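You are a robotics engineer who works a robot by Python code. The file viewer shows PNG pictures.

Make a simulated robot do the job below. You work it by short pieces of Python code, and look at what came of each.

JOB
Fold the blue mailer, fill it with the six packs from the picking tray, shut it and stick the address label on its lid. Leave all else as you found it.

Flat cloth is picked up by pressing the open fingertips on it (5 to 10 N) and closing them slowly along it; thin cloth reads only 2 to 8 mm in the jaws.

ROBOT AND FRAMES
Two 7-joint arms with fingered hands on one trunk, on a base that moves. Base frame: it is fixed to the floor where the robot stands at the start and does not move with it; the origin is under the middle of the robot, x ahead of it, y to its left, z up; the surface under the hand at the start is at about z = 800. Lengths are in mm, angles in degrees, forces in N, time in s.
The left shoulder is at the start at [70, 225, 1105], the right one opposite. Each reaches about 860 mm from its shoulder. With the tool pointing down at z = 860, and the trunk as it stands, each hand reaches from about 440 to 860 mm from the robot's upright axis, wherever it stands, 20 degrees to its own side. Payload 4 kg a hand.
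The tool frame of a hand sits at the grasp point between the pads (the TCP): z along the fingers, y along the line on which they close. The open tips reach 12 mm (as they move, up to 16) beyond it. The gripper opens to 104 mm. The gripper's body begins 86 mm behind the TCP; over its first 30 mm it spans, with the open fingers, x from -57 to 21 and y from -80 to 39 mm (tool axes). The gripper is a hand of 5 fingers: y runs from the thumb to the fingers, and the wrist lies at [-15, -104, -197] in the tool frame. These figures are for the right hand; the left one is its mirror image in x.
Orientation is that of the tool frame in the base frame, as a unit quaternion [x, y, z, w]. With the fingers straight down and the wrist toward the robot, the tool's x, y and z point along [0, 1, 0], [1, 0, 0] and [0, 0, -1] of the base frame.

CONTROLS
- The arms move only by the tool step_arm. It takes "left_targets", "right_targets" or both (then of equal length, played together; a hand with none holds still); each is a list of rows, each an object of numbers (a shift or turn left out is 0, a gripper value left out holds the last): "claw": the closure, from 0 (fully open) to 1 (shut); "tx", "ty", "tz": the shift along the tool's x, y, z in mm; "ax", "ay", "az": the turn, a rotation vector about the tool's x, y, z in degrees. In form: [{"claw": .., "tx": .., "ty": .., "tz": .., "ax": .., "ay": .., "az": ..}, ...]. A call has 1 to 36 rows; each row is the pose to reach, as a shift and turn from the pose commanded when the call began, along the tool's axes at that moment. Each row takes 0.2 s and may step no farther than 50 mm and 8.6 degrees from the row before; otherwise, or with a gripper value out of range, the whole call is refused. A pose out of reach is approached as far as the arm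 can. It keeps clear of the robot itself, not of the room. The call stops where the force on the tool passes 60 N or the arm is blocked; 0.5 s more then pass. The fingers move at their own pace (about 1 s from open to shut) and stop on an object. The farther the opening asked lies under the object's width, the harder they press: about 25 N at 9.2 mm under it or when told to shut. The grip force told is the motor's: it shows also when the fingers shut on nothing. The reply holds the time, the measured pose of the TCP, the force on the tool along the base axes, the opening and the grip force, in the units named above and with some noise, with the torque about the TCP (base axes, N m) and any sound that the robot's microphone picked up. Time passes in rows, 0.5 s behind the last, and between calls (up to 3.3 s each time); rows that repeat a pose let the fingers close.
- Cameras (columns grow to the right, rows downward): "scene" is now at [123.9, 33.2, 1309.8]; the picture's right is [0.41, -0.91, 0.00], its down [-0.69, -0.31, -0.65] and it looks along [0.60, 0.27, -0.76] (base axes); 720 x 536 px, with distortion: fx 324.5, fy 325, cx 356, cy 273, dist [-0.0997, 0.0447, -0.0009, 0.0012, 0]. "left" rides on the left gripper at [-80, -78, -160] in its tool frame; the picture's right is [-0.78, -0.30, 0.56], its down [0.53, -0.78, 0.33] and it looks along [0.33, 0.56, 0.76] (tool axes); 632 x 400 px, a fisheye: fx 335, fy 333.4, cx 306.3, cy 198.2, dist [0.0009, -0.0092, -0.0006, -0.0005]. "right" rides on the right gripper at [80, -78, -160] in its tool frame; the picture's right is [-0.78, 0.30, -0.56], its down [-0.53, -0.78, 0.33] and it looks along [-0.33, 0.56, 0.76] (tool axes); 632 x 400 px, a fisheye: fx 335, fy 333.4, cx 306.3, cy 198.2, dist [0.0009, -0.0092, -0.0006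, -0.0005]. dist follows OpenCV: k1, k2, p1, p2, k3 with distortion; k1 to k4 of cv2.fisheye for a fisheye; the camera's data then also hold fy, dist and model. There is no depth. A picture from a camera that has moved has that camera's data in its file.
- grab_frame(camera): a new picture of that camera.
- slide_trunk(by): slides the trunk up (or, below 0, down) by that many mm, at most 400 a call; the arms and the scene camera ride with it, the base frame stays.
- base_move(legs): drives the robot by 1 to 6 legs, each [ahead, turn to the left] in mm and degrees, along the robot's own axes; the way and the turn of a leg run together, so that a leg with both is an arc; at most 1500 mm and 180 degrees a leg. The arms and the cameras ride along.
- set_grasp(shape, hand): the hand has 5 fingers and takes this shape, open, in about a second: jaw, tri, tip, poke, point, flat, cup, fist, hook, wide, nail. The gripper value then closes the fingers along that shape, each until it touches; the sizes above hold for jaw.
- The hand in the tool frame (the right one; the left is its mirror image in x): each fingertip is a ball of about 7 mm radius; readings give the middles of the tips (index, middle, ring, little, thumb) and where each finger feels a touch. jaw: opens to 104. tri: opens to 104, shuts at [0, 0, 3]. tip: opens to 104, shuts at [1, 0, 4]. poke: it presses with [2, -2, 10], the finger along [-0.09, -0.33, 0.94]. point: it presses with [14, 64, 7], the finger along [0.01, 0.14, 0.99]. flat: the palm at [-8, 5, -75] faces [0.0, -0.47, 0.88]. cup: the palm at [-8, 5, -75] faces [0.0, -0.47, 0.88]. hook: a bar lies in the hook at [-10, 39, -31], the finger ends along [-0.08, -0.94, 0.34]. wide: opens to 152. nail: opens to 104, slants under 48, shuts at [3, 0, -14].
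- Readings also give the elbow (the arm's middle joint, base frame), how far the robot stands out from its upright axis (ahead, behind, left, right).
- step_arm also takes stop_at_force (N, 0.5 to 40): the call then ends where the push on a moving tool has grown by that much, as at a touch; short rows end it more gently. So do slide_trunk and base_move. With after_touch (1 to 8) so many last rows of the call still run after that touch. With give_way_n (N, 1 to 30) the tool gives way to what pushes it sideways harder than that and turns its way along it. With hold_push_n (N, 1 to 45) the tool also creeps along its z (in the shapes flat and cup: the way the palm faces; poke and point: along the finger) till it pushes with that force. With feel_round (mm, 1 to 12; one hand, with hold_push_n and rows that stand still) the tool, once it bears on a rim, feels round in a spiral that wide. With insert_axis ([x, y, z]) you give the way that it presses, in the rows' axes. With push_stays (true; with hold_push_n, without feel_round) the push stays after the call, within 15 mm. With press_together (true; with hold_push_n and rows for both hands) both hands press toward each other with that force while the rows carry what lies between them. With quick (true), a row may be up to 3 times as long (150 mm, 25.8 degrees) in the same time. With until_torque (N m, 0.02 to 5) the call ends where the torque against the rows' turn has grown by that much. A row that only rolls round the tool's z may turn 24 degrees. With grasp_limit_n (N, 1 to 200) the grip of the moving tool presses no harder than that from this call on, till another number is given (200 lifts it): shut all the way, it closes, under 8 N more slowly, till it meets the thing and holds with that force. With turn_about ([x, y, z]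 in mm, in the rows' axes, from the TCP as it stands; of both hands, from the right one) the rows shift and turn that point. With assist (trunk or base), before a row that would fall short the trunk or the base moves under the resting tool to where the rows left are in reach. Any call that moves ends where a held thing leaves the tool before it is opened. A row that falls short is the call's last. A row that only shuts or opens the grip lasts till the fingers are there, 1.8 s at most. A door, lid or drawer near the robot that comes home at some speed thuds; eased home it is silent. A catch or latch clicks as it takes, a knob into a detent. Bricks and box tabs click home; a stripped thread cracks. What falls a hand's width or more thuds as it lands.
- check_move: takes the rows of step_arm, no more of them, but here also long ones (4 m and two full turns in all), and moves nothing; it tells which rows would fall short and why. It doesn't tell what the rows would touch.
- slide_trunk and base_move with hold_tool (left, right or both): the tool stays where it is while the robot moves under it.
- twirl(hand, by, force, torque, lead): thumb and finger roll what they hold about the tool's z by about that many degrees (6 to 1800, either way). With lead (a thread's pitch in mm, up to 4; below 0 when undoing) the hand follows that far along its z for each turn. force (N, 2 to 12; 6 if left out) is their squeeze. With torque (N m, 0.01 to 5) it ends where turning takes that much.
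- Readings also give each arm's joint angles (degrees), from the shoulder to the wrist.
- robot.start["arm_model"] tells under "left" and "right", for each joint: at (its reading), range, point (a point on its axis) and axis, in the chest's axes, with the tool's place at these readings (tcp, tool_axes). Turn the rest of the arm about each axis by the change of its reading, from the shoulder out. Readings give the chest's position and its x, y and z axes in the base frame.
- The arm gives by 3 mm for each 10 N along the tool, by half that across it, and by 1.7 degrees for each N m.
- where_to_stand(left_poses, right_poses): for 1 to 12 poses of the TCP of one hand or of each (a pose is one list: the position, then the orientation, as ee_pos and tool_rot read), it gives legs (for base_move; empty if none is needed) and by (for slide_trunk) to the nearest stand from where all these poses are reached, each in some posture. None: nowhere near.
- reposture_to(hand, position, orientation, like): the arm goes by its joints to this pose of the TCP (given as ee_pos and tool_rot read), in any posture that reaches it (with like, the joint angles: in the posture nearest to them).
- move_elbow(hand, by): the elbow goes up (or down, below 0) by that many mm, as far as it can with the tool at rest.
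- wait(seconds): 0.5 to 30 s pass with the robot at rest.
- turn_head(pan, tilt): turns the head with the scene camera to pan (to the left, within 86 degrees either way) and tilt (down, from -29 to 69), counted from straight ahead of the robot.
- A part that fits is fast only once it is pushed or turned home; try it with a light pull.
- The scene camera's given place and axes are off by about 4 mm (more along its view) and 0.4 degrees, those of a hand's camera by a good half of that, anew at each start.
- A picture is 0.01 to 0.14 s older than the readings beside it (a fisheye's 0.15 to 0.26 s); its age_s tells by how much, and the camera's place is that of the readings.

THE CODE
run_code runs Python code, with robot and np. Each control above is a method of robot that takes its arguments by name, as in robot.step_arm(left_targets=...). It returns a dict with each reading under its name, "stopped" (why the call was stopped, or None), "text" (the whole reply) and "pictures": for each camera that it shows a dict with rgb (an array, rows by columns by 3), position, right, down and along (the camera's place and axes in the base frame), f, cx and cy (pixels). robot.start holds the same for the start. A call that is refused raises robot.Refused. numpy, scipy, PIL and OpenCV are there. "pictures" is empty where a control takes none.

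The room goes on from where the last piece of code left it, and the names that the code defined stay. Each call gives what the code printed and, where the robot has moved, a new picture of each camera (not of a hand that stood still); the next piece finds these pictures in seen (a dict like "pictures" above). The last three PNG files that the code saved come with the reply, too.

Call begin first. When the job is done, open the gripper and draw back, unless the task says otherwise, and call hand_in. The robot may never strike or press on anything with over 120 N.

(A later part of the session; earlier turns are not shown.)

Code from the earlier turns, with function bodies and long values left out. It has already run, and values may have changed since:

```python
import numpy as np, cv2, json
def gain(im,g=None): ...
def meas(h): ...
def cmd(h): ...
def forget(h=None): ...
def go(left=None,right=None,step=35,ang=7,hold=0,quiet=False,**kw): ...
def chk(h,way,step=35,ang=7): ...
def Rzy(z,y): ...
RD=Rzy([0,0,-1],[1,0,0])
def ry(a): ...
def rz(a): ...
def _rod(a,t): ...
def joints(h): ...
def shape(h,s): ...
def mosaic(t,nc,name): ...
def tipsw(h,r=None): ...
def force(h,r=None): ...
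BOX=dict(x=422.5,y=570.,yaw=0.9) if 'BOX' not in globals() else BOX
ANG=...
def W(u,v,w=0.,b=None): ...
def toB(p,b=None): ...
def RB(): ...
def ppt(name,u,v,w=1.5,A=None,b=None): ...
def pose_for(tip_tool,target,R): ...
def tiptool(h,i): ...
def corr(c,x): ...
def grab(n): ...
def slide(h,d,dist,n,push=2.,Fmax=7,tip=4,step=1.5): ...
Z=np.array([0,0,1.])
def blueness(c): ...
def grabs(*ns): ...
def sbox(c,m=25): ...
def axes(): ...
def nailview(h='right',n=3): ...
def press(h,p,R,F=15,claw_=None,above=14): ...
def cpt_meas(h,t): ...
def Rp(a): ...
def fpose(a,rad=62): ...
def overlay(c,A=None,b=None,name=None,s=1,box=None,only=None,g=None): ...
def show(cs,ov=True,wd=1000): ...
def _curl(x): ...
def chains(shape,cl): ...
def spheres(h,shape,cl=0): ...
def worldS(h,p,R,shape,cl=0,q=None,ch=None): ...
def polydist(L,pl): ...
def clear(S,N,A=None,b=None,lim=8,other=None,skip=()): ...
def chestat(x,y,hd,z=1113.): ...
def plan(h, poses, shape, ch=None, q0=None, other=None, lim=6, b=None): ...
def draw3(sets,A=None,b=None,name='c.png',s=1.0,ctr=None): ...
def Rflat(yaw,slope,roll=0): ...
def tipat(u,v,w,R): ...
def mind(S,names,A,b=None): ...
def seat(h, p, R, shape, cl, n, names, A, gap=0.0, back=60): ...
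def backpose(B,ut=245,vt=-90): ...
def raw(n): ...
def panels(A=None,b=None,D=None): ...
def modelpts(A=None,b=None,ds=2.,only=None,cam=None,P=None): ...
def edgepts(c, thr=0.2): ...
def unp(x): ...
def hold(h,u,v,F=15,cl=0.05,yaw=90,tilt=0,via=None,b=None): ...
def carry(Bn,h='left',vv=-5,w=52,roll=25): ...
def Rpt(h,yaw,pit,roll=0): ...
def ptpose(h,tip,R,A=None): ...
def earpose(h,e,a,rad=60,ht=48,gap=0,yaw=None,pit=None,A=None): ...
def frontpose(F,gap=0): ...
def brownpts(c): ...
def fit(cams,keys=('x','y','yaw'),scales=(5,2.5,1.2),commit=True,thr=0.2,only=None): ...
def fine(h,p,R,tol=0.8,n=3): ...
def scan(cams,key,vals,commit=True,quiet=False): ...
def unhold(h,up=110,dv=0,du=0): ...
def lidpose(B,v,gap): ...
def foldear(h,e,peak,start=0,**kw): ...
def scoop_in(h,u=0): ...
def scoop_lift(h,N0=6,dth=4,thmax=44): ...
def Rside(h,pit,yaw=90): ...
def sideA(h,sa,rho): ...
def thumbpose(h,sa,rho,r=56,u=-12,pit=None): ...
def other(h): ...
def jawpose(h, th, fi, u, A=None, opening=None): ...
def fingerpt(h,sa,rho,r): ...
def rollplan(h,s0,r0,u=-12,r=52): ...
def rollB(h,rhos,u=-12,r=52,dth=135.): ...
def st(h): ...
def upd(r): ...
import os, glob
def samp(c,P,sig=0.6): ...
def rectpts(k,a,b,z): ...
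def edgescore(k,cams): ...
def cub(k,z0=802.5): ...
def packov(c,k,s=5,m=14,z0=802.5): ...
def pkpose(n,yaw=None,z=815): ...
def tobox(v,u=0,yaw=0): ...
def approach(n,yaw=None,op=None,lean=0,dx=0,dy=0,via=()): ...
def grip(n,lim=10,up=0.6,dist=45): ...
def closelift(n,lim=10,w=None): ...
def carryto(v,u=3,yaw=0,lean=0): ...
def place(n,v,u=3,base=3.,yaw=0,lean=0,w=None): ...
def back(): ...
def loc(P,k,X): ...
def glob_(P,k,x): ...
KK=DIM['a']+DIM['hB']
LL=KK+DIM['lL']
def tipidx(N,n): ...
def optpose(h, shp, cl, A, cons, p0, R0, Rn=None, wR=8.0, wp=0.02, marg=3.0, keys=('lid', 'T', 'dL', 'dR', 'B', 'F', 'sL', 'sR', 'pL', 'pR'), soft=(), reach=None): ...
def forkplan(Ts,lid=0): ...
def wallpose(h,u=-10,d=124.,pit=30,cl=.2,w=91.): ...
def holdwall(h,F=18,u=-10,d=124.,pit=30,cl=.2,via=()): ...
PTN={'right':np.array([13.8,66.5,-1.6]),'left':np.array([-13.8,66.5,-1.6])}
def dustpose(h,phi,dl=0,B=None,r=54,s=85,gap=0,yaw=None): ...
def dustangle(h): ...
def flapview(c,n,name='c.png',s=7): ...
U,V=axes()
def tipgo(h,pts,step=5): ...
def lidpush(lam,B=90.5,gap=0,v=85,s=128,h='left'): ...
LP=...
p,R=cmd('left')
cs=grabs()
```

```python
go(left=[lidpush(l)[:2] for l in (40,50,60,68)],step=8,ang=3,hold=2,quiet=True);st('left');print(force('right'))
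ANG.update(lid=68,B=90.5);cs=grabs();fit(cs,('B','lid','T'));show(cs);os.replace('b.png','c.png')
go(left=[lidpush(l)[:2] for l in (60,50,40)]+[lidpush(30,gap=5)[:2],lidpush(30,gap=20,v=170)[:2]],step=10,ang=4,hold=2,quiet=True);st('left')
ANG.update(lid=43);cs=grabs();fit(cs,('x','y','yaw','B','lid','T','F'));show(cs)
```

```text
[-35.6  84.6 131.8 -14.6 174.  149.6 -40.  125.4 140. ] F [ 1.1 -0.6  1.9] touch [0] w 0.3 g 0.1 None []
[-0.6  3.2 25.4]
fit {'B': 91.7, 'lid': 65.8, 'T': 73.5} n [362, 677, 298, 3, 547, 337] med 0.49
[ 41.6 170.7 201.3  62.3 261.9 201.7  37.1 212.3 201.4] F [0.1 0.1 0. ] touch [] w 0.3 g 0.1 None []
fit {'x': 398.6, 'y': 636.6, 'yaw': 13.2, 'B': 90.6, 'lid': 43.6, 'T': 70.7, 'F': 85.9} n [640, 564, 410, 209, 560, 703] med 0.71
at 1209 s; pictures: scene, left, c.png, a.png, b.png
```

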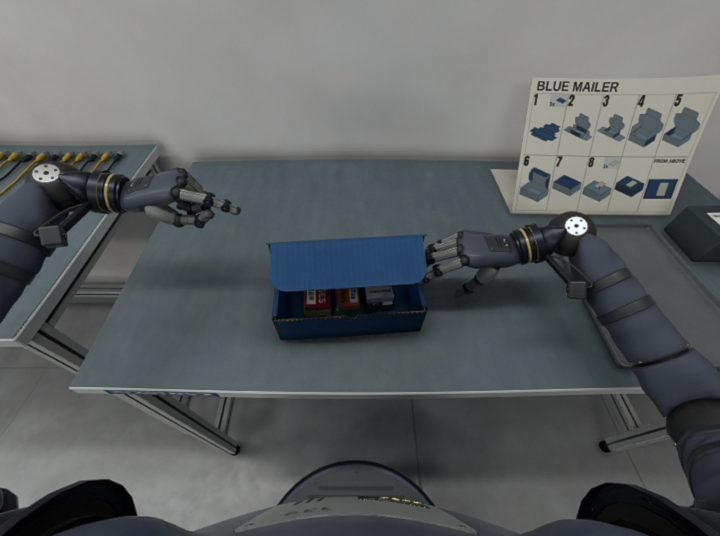

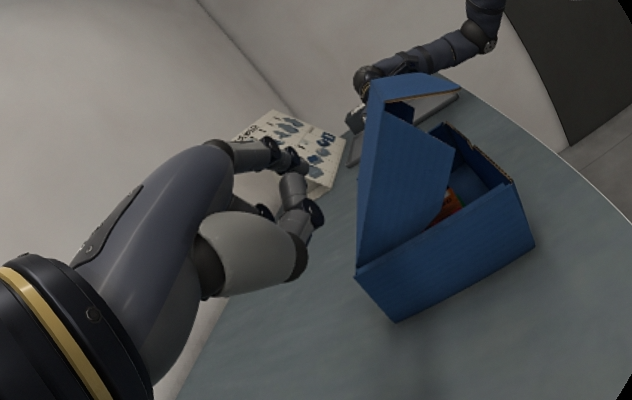

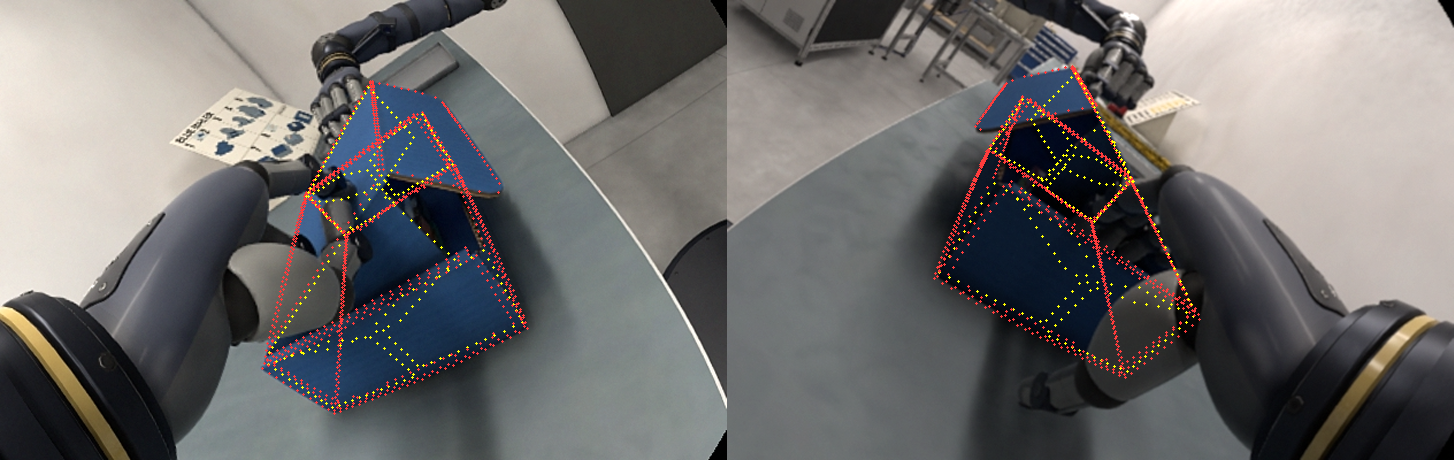

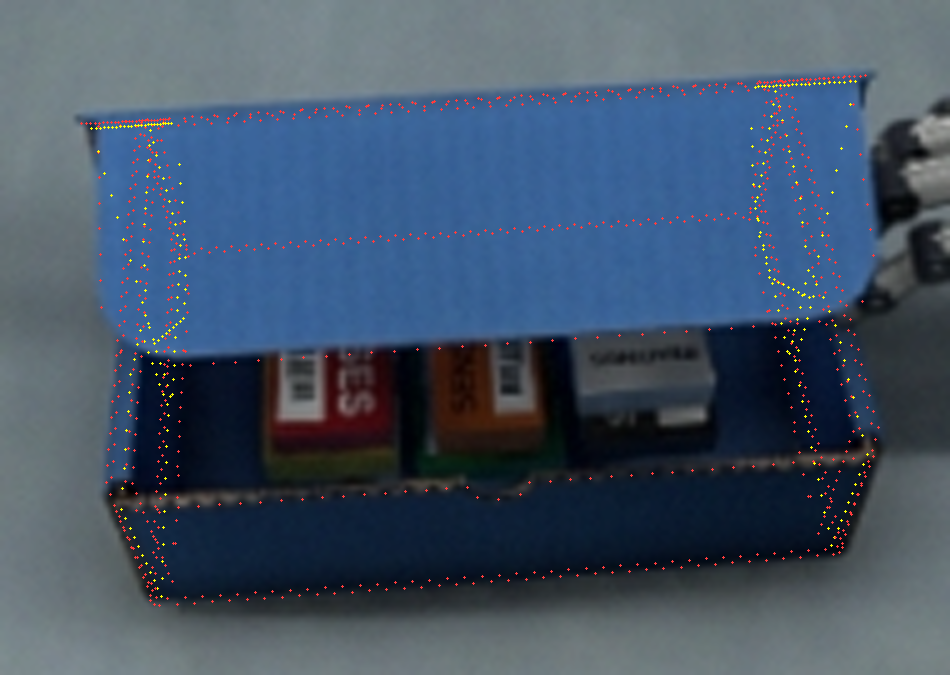

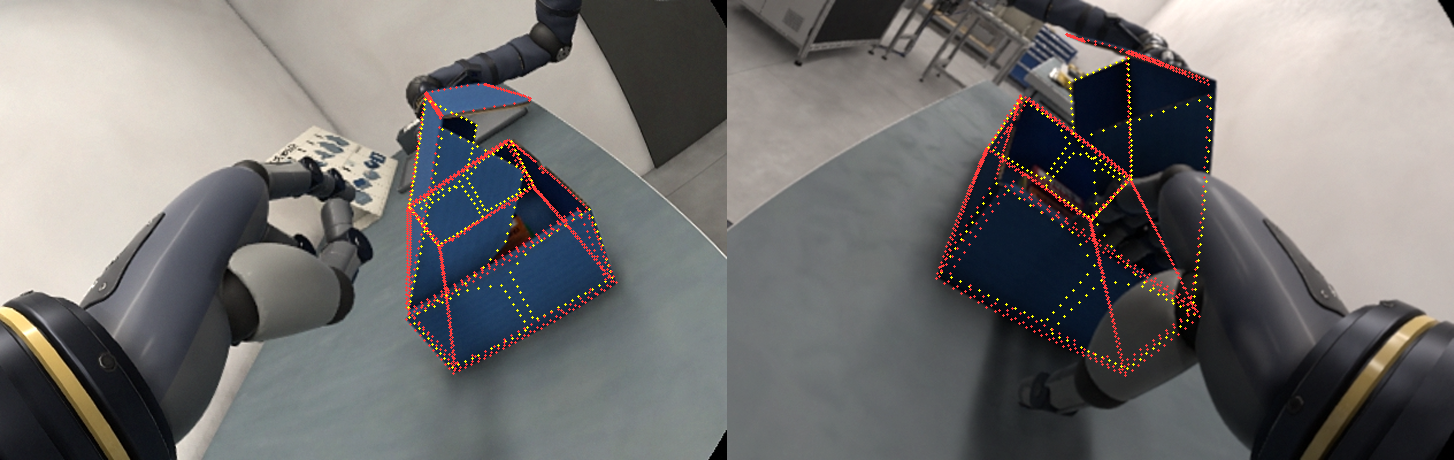

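```python
from scipy.optimize import brentq
def cornerpose(lam,T,B=89,r=46,D=74.,v=-10,tilt=15,gap=0,h='left'):
    A=dict(lid=lam,T=T,B=B);P=panels(A);U,V=axes()
    th=glob_(P,'T',[LL+r,v,-7.6-gap]);fg=lambda s:glob_(P,'lid',[KK+s,v,-7.3-gap])
    s=brentq(lambda s:np.linalg.norm(fg(s)-th)-D,60,157);f=fg(s);y=(f-th)/D
    z=np.cross(V,y);z=z if z[2]<0 else -z
    z=z*np.cos(np.radians(tilt))-V*np.sin(np.radians(tilt))*(1 if h=='left' else -1);R=Rzy(z,y)
    tip=toB(glob_(P,'T',[LL+70,0,0]))
    return (pose_for([0,-D/2-.3,3.],th,R),R,1-(D-14.6)/104,A),s,tip
SEQ=[(43,71,90.5),(48,74,90.5),(52,80,90),(55,87,89.5),(58,94,89),(61,99,88.5),(64,101,88),(67,100,88),(70,98,88)]
for tilt in (0,15,25):
    CP=[cornerpose(*a,tilt=tilt) for a in SEQ]
    if tilt==0:
        for a,c in zip(SEQ,CP): print(a,'s %.0f'%c[1],'tuck tip',c[2])
    up=(CP[0][0][0]-CP[0][0][1].apply([0,0,45]),CP[0][0][1],CP[0][0][2],CP[0][0][3])
    plan('left',[up]+[c[0] for c in CP[::2]],'tip',lim=5,other=other('left'));print(tilt,chk('left',[up[:2]]+[c[0][:2] for c in CP])[:250].split('left fingertips')[0])
```

```text
(43, 71, 90.5) s 126 tuck tip [-92.3   0.  166.2]
(48, 74, 90.5) s 125 tuck tip [-97.4   0.  147.6]
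(52, 80, 90) s 122 tuck tip [-96.1  -0.  130.9]
(55, 87, 89.5) s 119 tuck tip [-91.2  -0.  117.2]
(58, 94, 89) s 114 tuck tip [-84.9   0.  104.9]
(61, 99, 88.5) s 111 tuck tip [-79.7   0.   94.9]
(64, 101, 88) s 109 tuck tip [-77.2  -0.   87. ]
(67, 100, 88) s 110 tuck tip [-78.6   0.   78.9]
(70, 98, 88) s 111 tuck tip [-80.7  -0.   71. ]
[369, 619, 1028] [93, 17, -72, 116, 68, -112, 95]  
[366, 619, 983] [89, 18, -76, 119, 63, -109, 97]  lid:idx3=-1 T:thb3=0
[355, 616, 961] [88, 16, -84, 127, 50, -112, 106]  lid:idx3=-1 T:thb3=0
[357, 617, 943] [91, 15, -94, 130, 41, -112, 113]  lid:idx3=-1 lid:mid2=-1 lid:mid3=-1 T:mid2=0 T:mid3=0 T:thb3=0
[358, 617, 929] [94, 12, -103, 131, 36, -112, 120]  lid:idx3=-1 lid:mid2=-3 lid:mid3=-3 lid:rng2=2 lid:rng3=2 T:mid2=-1 T:mid3=-1 T:rng2=3 T:rng3=3 T:thb3=0
[352, 615, 916] [100, 5, -114, 132, 36, -112, 133]  lid:idx3=-1 lid:mid2=-2 lid:mid3=-2 lid:rng2=4 lid:rng3=4 T:mid2=-1 T:mid3=-1 T:rng2=4 T:rng3=4 T:thb3=0
0 every row is in reach

[366, 631, 1027] [77, 22, -56, 125, 58, -112, 94]  
[365, 619, 983] [72, 22, -61, 126, 52, -109, 95]  lid:idx3=-1 T:thb3=0
[355, 617, 961] [70, 23, -70, 135, 36, -109, 99]  lid:idx3=-1 lid:mid2=4 lid:mid3=4 T:mid2=3 T:mid3=3 T:thb3=0
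[357, 617, 943] [69, 24, -79, 138, 22, -108, 101]  lid:idx3=-1 lid:lit2=4 lid:lit3=4 lid:mid2=-4 lid:mid3=-4 lid:rng2=-2 lid:rng3=-2 T:lit2=4 T:lit3=4 T:mid2=-3 T:mid3=-3 T:rng2=-2 T:rng3=-2 T:thb3=0
[358, 618, 929] [68, 24, -85, 138, 12, -107, 102]  lid:idx3=-1 lid:lit2=-1 lid:lit3=-1 lid:mid2=-5 lid:mid3=-5 lid:rng2=-5 lid:rng3=-5 T:lit2=0 T:lit3=0 T:mid2=-3 T:mid3=-3 T:rng2=-3 T:rng3=-3 T:thb3=0
[352, 616, 916] [67, 23, -93, 139, 0, -109, 104]  lid:idx3=-1 lid:lit2=1 lid:lit3=1 lid:mid2=-5 lid:mid3=-5 lid:rng2=-4 lid:rng3=-4 T:lit2=1 T:lit3=1 T:mid2=-3 T:mid3=-3 T:rng2=-3 T:rng3=-3 T:thb3=0
15 every row is in reach

[364, 639, 1024] [63, 22, -43, 130, 51, -112, 89]  
[365, 620, 983] [58, 22, -48, 130, 44, -108, 90]  lid:idx3=-1 lid:mid2=4 lid:mid3=5 lid:rng2=3 T:mid2=4 T:mid3=4 T:rng2=3 T:rng3=4 T:thb3=0
[355, 617, 960] [55, 25, -58, 139, 27, -104, 91]  lid:idx3=-1 lid:lit2=2 lid:lit3=4 lid:mid2=0 lid:mid3=1 lid:rng2=-1 lid:rng3=1 T:lit2=2 T:lit3=3 T:mid2=0 T:mid3=0 T:rng2=0 T:rng3=0 T:thb3=0
[357, 618, 943] [52, 27, -66, 141, 12, -99, 92]  lid:idx3=-1 lid:lit2=-4 lid:lit3=-4 lid:mid2=-7 lid:mid3=-7 lid:rng2=-7 lid:rng3=-7 T:lit2=-6 T:lit3=-6 T:mid2=-5 T:mid3=-5 T:rng2=-7 T:rng3=-7 T:thb3=0
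[358, 618, 928] [49, 29, -71, 141, 2, -96, 92] ERR 2 lid:idx3=-1 lid:lit2=-8 lid:lit3=-8 lid:mid2=-7 lid:mid3=-7 lid:rng2=-8 lid:rng3=-8 T:lit2=-7 T:lit3=-7 T:mid2=-2 T:mid3=-4 T:rng2=-4 T:rng3=-6 T:thb3=0
[352, 617, 916] [47, 30, -78, 141, -11, -94, 93] ERR 4 lid:idx3=-1 lid:lit2=-7 lid:lit3=-7 lid:mid2=-7 lid:mid3=-7 lid:rng2=-8 lid:rng3=-8 T:lit2=-7 T:lit3=-7 T:mid2=-4 T:mid3=-4 T:rng2=-6 T:rng3=-6 T:thb3=0
25 every row is in reach
at 1209 s; pictures: scene
```

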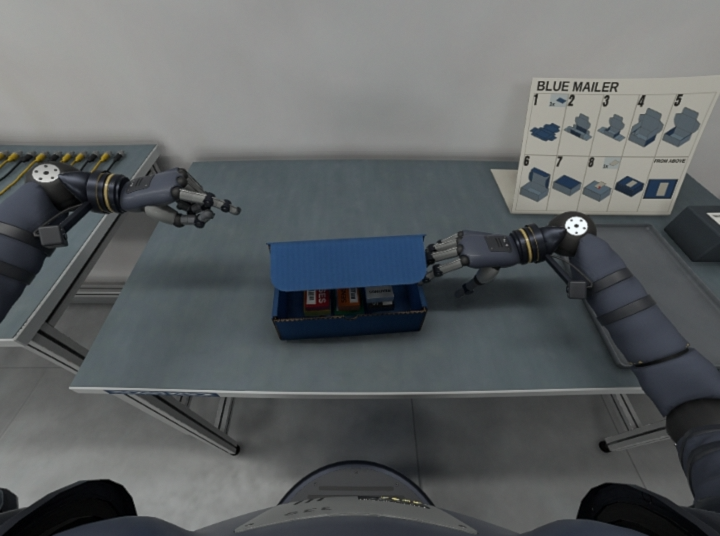

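```python
p,R=cmd('left');U,V=axes()
go(left=[(p+V*40+Z*50-U*30,R)],quiet=True);shape('left','jaw')
CP=[cornerpose(*a,tilt=0,v=8)[0] for a in SEQ]
up=(CP[0][0]-CP[0][1].apply([0,0,40]),CP[0][1],CP[0][2],CP[0][3])
mid=(W(-30,130,270),RB()*rz(-40)*ry(-10)*RD,CP[0][2])
plan('left',[mid,up]+CP,'jaw',lim=5,other=other('left'));t=chk('left',[mid[:2],up[:2]]+[c[:2] for c in CP]);print(t[:250])
if 'every row' in t:
    go(left=[mid,up[:3]],step=25,hold=2,quiet=True,grasp_limit_n=30);print(fine('left',*up[:2]),joints('left'));st('left')
    cs=grabs();fit(cs,('x','y','yaw','lid','T'));show(cs)
```

```text
[340, 756, 1070] [65, 47, -31, 134, 74, -95, 35]  
[365, 637, 1023] [92, 20, -71, 119, 67, -112, 94]  
[362, 636, 983] [88, 21, -75, 121, 63, -110, 96]  lid:idx3=-1 lid:mid3=-1 lid:rng3=3 T:thb3=0
[354, 634, 971] [87, 21, -79, 127, 56, -111, 101]  lid:idx3=-1 lid:mid3=-1 lid:rng3=3 T:thb3=0
[351, 634, 961] [88, 20, -83, 130, 49, -112, 105]  lid:idx3=-1 lid:mid3=-1 lid:rng3=3 T:thb3=0
[352, 634, 952] [89, 19, -89, 132, 44, -112, 109]  lid:idx3=-1 lid:mid3=-1 lid:rng3=3 T:thb3=0
[353, 634, 943] [90, 18, -94, 133, 40, -112, 112]  lid:idx3=-1 lid:mid3=-1 lid:rng3=3 T:thb3=0
[354, 634, 935] [91, 17, -98, 134, 37, -112, 115]  lid:idx3=-1 lid:mid3=-1 lid:rng3=3 T:thb3=0
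[354, 634, 929] [93, 15, -103, 134, 35, -112, 119]  lid:idx3=-1 lid:mid3=-1 lid:rng3=3 T:thb3=0
[351, 634, 922] [97, 12, -109, 135, 34, -112, 126]  lid:idx3=-1 lid:mid3=-1 lid:rng3=3 T:thb3=0
[348, 633, 916] [101, 8, -115, 135, 35, -112, 133]  lid:idx3=-1 lid:mid3=-1 lid:rng3=3 T:thb3=0
every row is in reach
left fingertips at the last pose, as now bent (base frame): [[402.0, 637.0, 939.0], [397.0, 654.0, 936.0], [387.0, 669.0, 938.0], [374.0, 681.0, 951.0], [301.0, 619.0, 887.0]]
[-0.2 -0.1 -1.1] [ 103.5   22.8  -82.4  118.4   75.2 -101.4   97.7]
[  4.3   2.3 217.4   3.4  19.4 217.3 -70.5   7.9 222.9] F [0.  0.1 0.2] touch [] w 59.2 g 0.0 None []
fit {'x': 399.1, 'y': 635.2, 'yaw': 12.7, 'lid': 42.7, 'T': 71.9} n [640, 723, 460, 147, 44, 653] med 0.45
at 1217 s; pictures: scene, left, a.png, b.png
```

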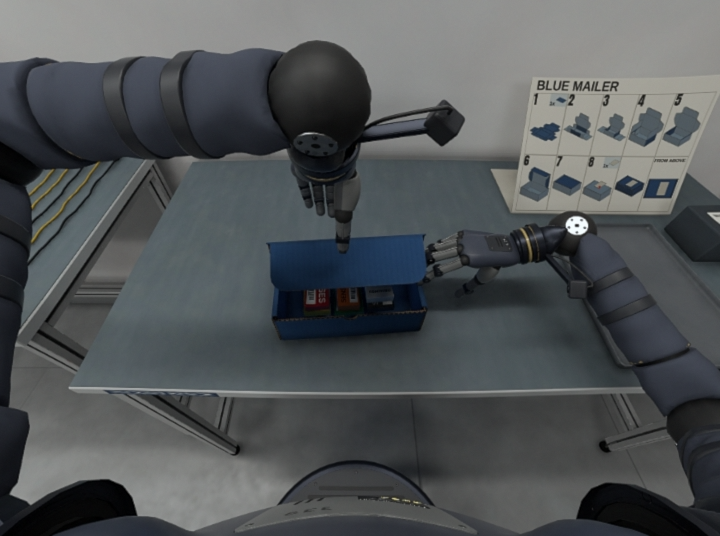

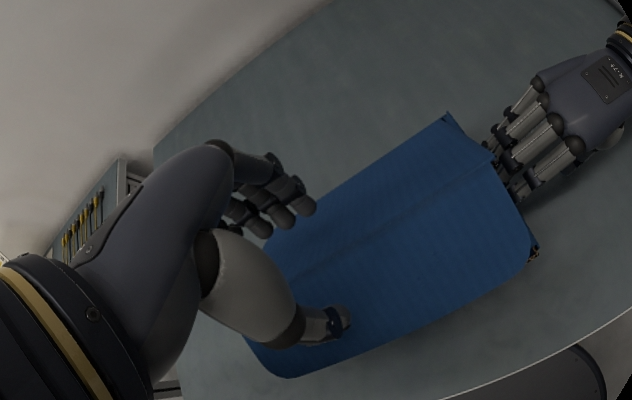

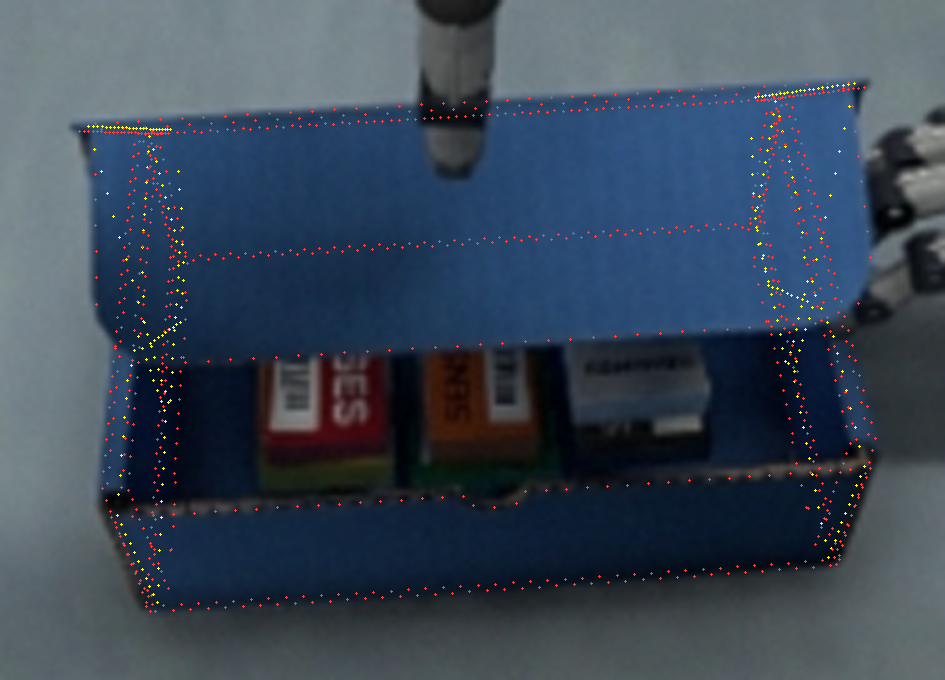

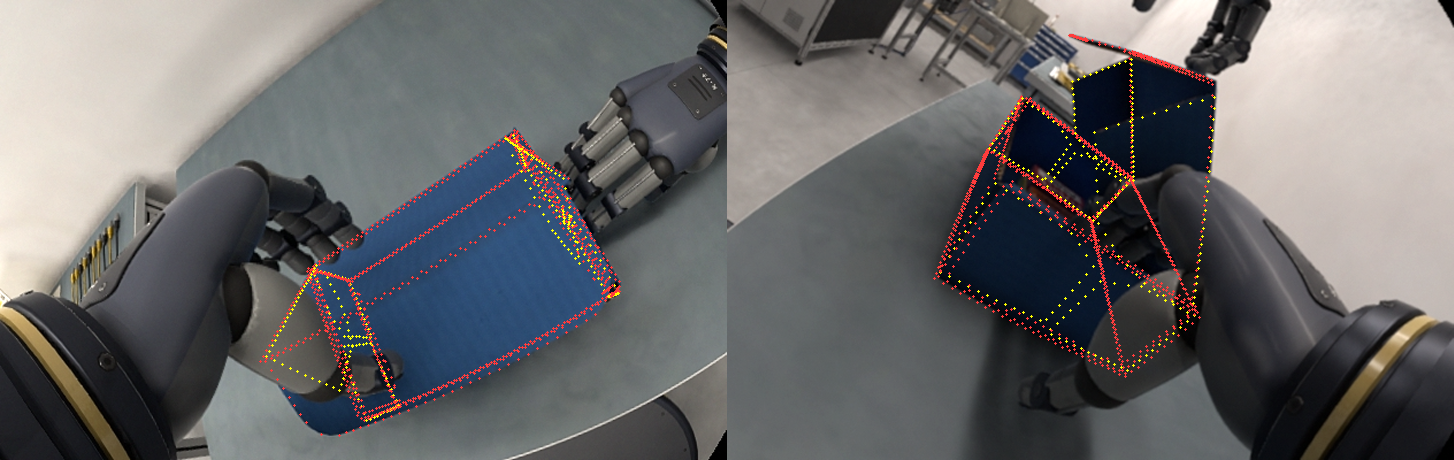

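```python
dlt=cmd('left')[0]-up[0];print(dlt)
CP=[cornerpose(*a,tilt=0,v=8)[0] for a in SEQ]
go(left=[(CP[0][0]+dlt,CP[0][1])],step=8,hold=1,quiet=True);st('left')
go(left=[(c[0]+dlt,c[1]) for c in CP[1:4]],step=4,ang=2.5,hold=2,quiet=True);st('left')
go(left=[(c[0]+dlt,c[1]) for c in CP[4:7]],step=4,ang=2.5,hold=2,quiet=True);st('left');print(force('right'),CP[6][0]-meas('left')[0])
ANG.update(lid=64,T=100,B=88);cs=grabs();fit(cs,('x','y','yaw','B','lid','T'));show(cs);print(toB(glob_(panels(),'T',[LL+70,0,0])))
```

```text
[-0.4  2.6  1.1]
[  1.7   2.3 176.2   0.8  19.4 176.1 -73.1   7.9 181.5] F [-0.5  0.1  0.9] touch [4] w 59.5 g 0.0 None []
[ -9.4   2.6 155.7 -10.2  19.7 155.3 -83.4   8.7 141.3] F [-1.7 -0.5  1.5] touch [4] w 59.1 g 0.0 None []
[ -9.1   3.  140.   -9.7  20.1 139.5 -79.6   9.5 113.5] F [-3.3 -0.8  1.6] touch [4] w 60.1 g 0.1 None []
[ 0.3  1.7 24.1] [ 2.  -0.8 -1.6]
fit {'x': 399.8, 'y': 635.6, 'yaw': 12.9, 'B': 93.0, 'lid': 58.2, 'T': 104.4} n [234, 600, 274, 829, 699] med 0.56
[-80.    0.   87.7]
at 1224 s; pictures: scene, left, a.png, b.png
```

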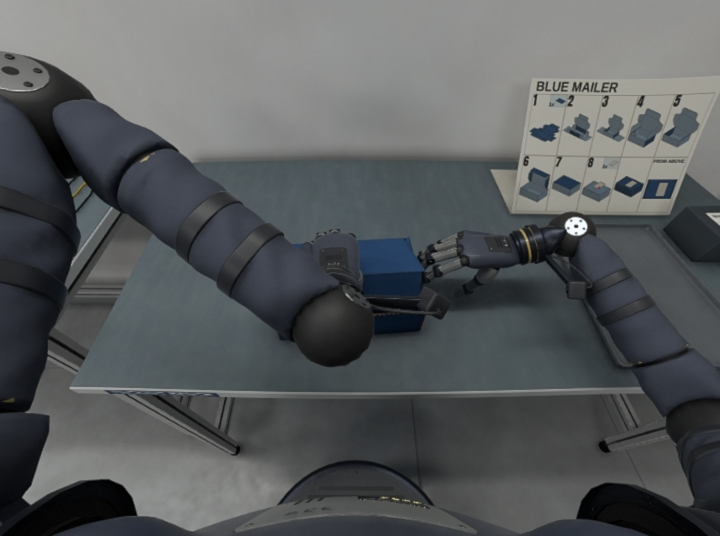

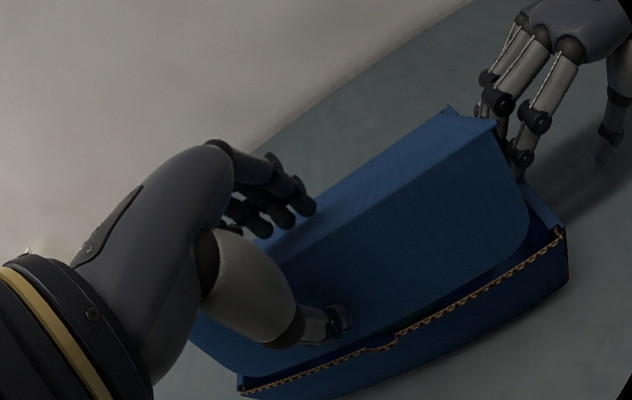

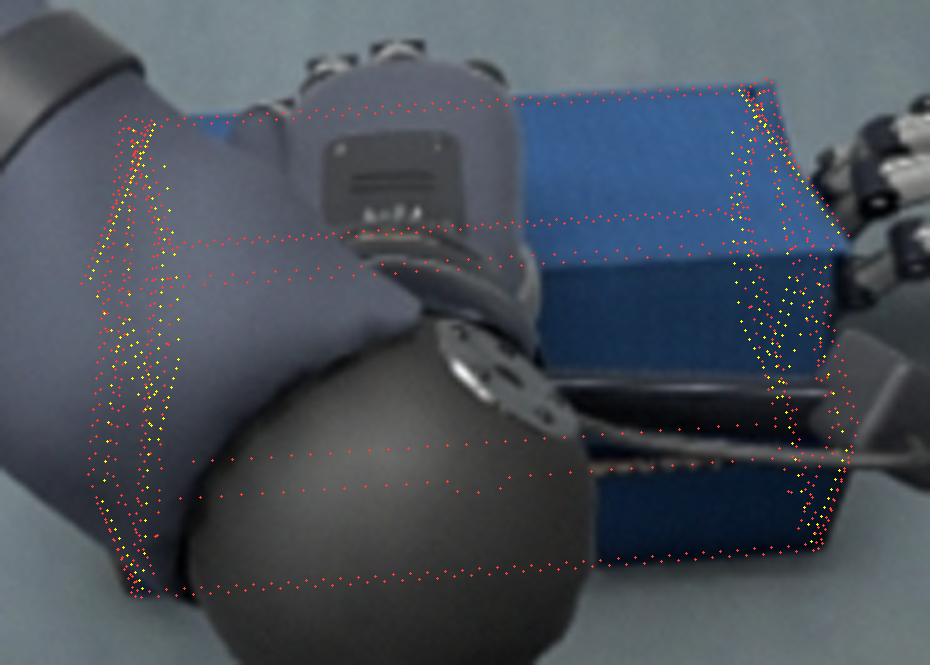

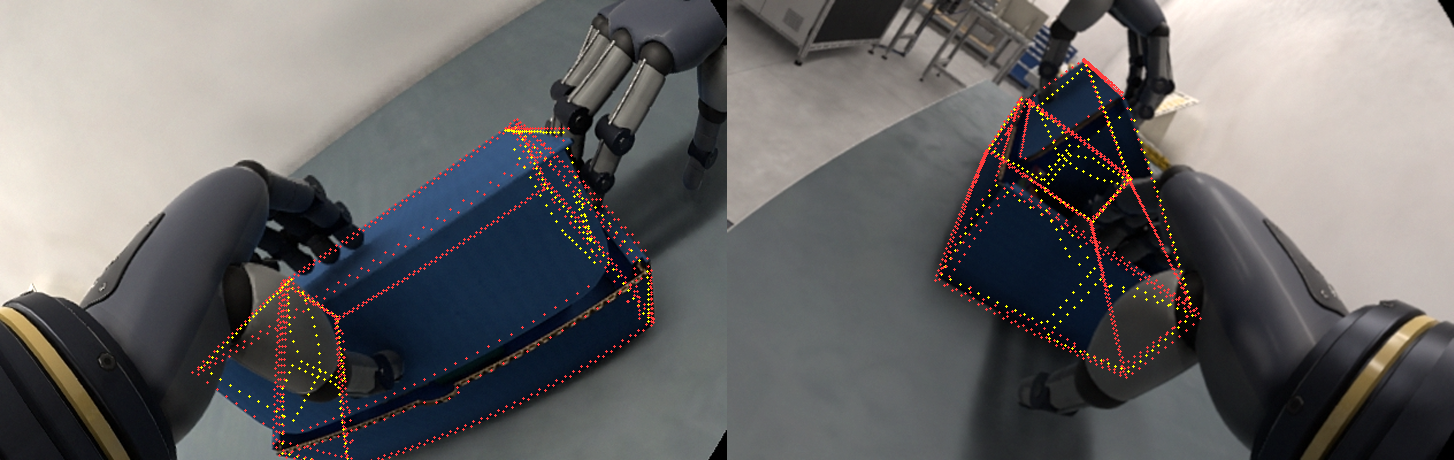

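```python
U,V=axes();d2=dlt+U*3-Z*1
go(left=[(CP[6][0]+d2,CP[6][1]),(CP[7][0]+d2+U*1.5,CP[7][1])],step=2.5,ang=2,hold=2,quiet=True);st('left')
go(left=[(CP[8][0]+d2+U*2.5,CP[8][1])],step=2.5,ang=2,hold=2,quiet=True);st('left');print(force('right'))
cs=grabs();mosaic([cv2.resize(gain(c['rgb']),None,fx=1.25,fy=1.25,interpolation=cv2.INTER_CUBIC) for c in cs[1:]],2,'a.png')
```

```text
[ -8.8   2.6 133.7  -9.3  19.7 133.1 -77.    9.2 104.2] F [-4.  -1.5  1.4] touch [4] w 59.7 g 0.0 None []
[-11.7   2.2 128.1 -12.3  19.3 127.4 -78.3   8.4  94.8] F [-3.  -0.3  1.4] touch [4] w 58.5 g 0.0 None []
[-0.   2.4 24.6]
at 1227 s; pictures: scene, left, a.png
```

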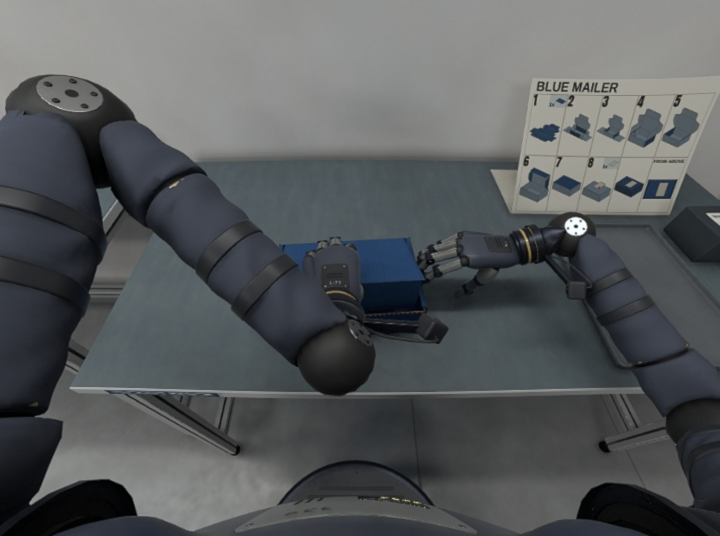

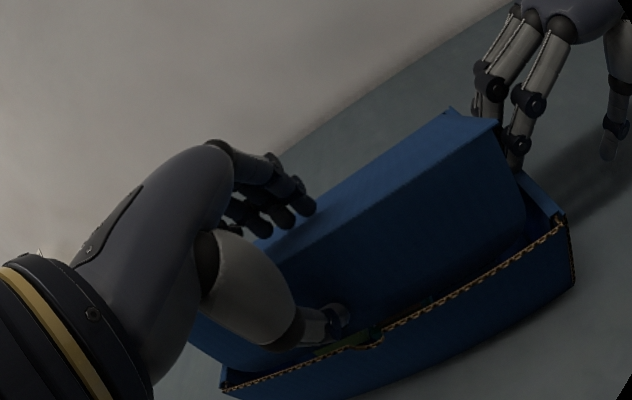

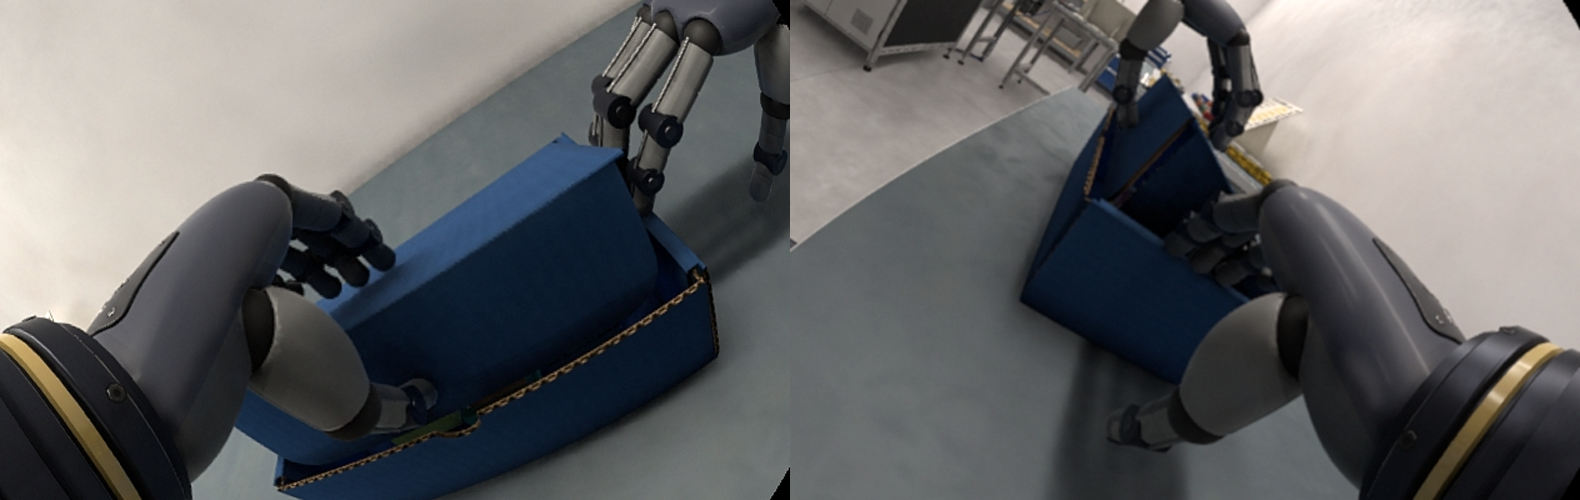

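```python
def fpose(u,w,pit,v=8,D=74.):
    U,V=axes();y=U*np.cos(np.radians(pit))+Z*np.sin(np.radians(pit));z=np.cross(V,y);z=z if z[2]<0 else -z
    R=Rzy(z,y);return pose_for([0,D/2-.3,3.5],W(u,v,w),R),R
dl=cmd('left')[0]-meas('left')[0];print(dl)
way=[fpose(-9.5,121,21),fpose(-12,116.5,14),fpose(-18,116,8)]
print(chk('left',way)[:60])
for w_ in way:
    go(left=[(w_[0]+dl,w_[1])],step=2.5,ang=2,hold=2,quiet=True);st('left')
cs=grabs();mosaic([cv2.resize(gain(c['rgb']),None,fx=1.25,fy=1.25,interpolation=cv2.INTER_CUBIC) for c in cs[1:]],2,'a.png')
```

```text
[1.  2.6 1.5]
every row is in reach
left fingertips at the last pose, as n
[ -9.3   1.8 124.2 -10.1  18.9 123.8 -80.6   7.8  96.7] F [-2.6 -0.8  1.6] touch [4] w 62.9 g 5.3 None []
[-11.1   1.9 118.  -10.2  19.8 118.  -83.4   9.  100.5] F [-0.7  0.7  2.5] touch [0, 1, 2, 4] w 59.8 g 2.2 None []
t=1231.5 stopped=stopped in row 4 (left hand): the held thing left the tool; the commanded pose is now the measured one
  left p=[347.3 631.  915.6] F=[ 0.9 -0.4  0.7] w=59.2 g=0.2
  | right_still pressing with: 25
  | right_touch: [[6.2, 45.8, 7.1], [-11.1, 47.6, 9.9], -, -, -]
  | left joints allow a turn about the tool's z of: [80.0, -60.0]
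  | stopped in row 4 (left hand): the held thing left the tool; the commanded pose is now the measured one
[-14.8   1.8 116.9 -15.3  18.4 117.3 -88.1   7.8 106.3] F [ 0.9 -0.4  0.7] touch [] w 59.2 g 0.2 stopped in row 4 (left hand): the held thing left the tool; the commanded pose is now the measured one []
at 1232 s; pictures: scene, left, a.png
```

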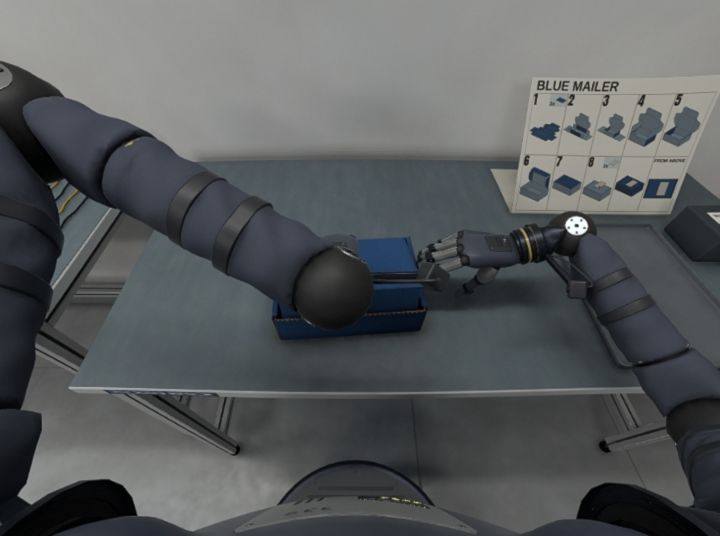

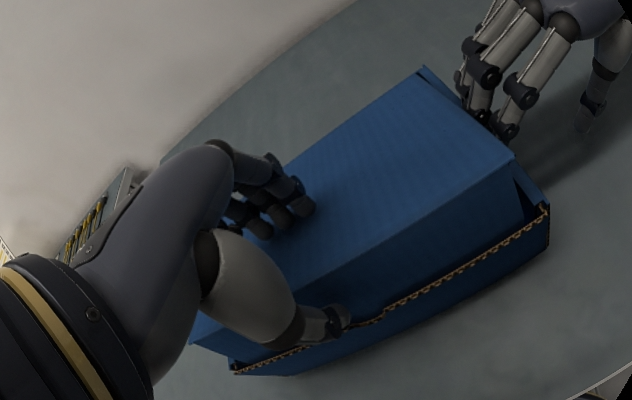

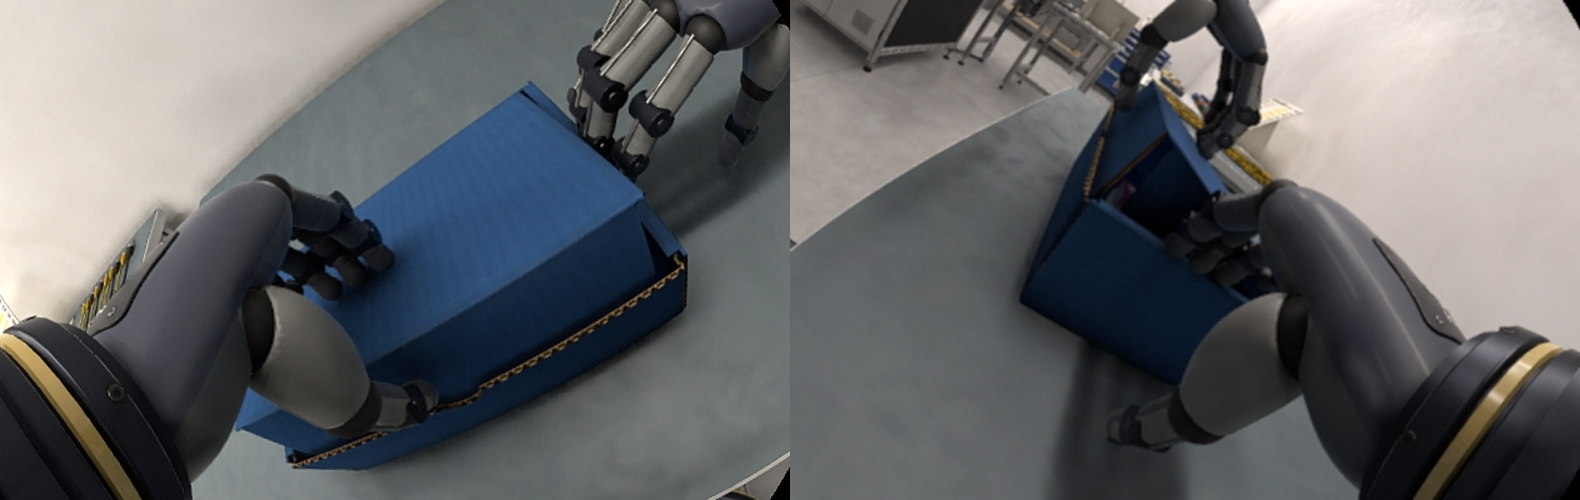

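```python
forget('left');p,R=meas('left')
go(left=[(p+Z*40-U*5,R)],step=10,quiet=True)
forget('right');p,R=meas('right')
go(right=[(p+Z*22-V*3,R),(p+Z*60-V*70,R)],step=8,hold=2,quiet=True);forget('right')
p,R=cmd('left');go(left=[(W(-20,150,190),RB()*rz(-60)*RD)],step=25,hold=1,quiet=True)
ANG.update(lid=74,T=100,B=90,F=85);cs=grabs();fit(cs,('x','y','yaw','B','lid','T','F'));show(cs)
```

```text
fit {'x': 398.6, 'y': 632.2, 'yaw': 12.4, 'B': 87.9, 'lid': 73.4, 'T': 109.1, 'F': 87.1} n [410, 566, 421, 9, 266, 111] med 0.47
at 1240 s; pictures: scene, right, left, a.png, b.png
```

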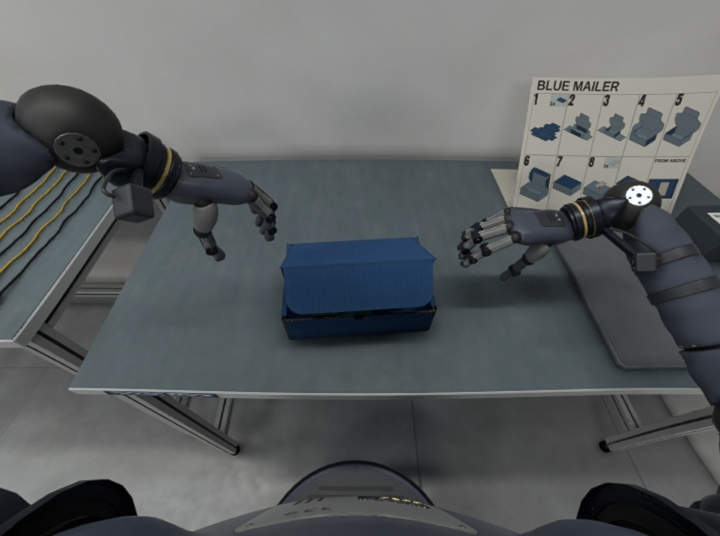

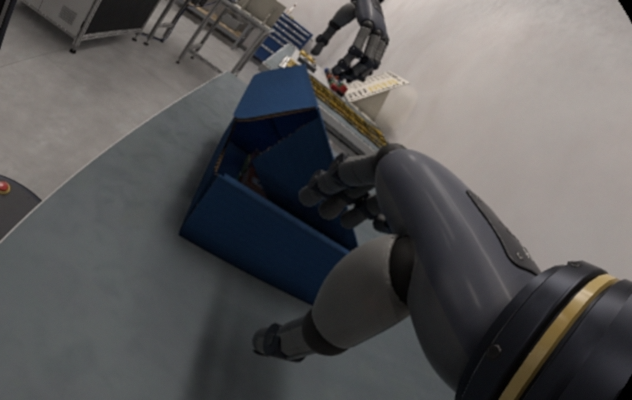

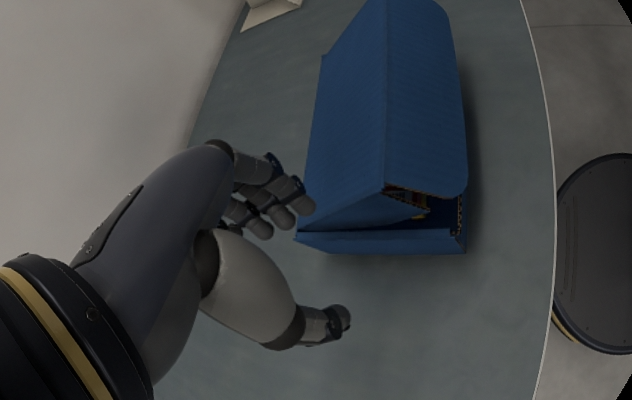

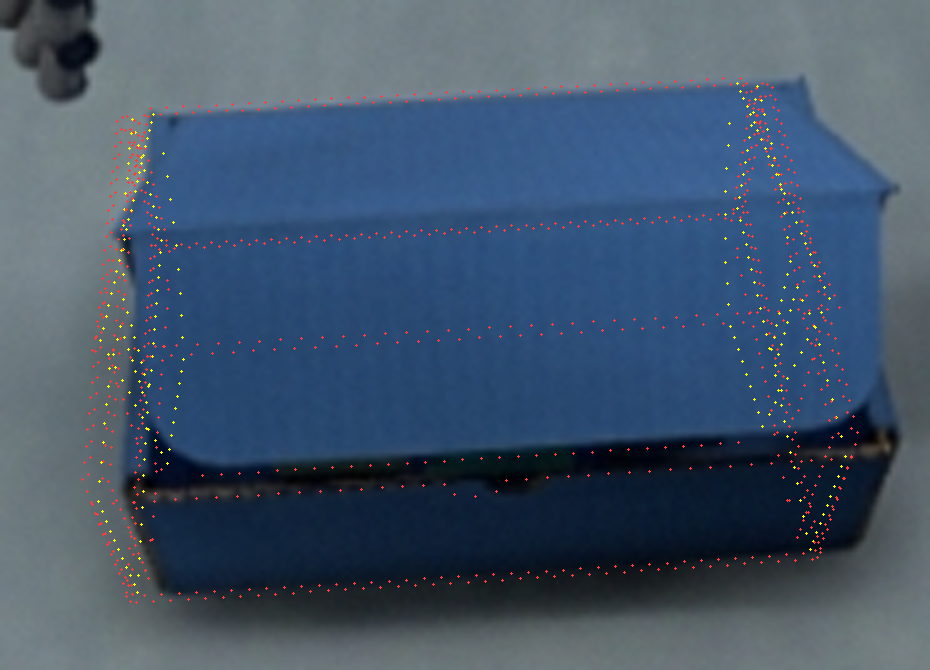

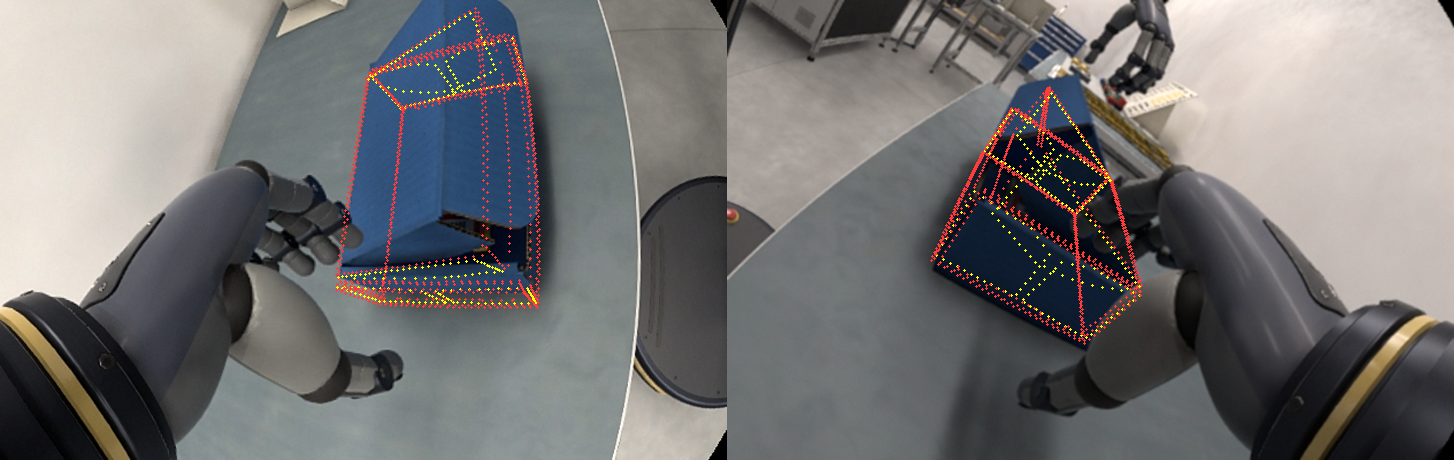

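```python
BOX.update(x=402,y=620,yaw=12.5);ANG.update(lid=52,T=77,B=90,F=86)
fit(cs,('x','y','yaw','B','lid','T','F'),scales=(8,5,2.5,1.2));show(cs)
print(toB(meas('right')[0]),toB(tipsw('right'))[:2])
```

```text
fit {'x': 401.4, 'y': 620.4, 'yaw': 12.4, 'B': 90.5, 'lid': 54.7, 'T': 83.4, 'F': 87.5} n [498, 693, 593, 9, 360, 242] med 0.47
[ -27.3 -219.7  108.7] [[ -31.7 -175.7  129.2]
 [ -15.4 -176.5  128.7]]
at 1240 s; pictures: a.png, b.png
```

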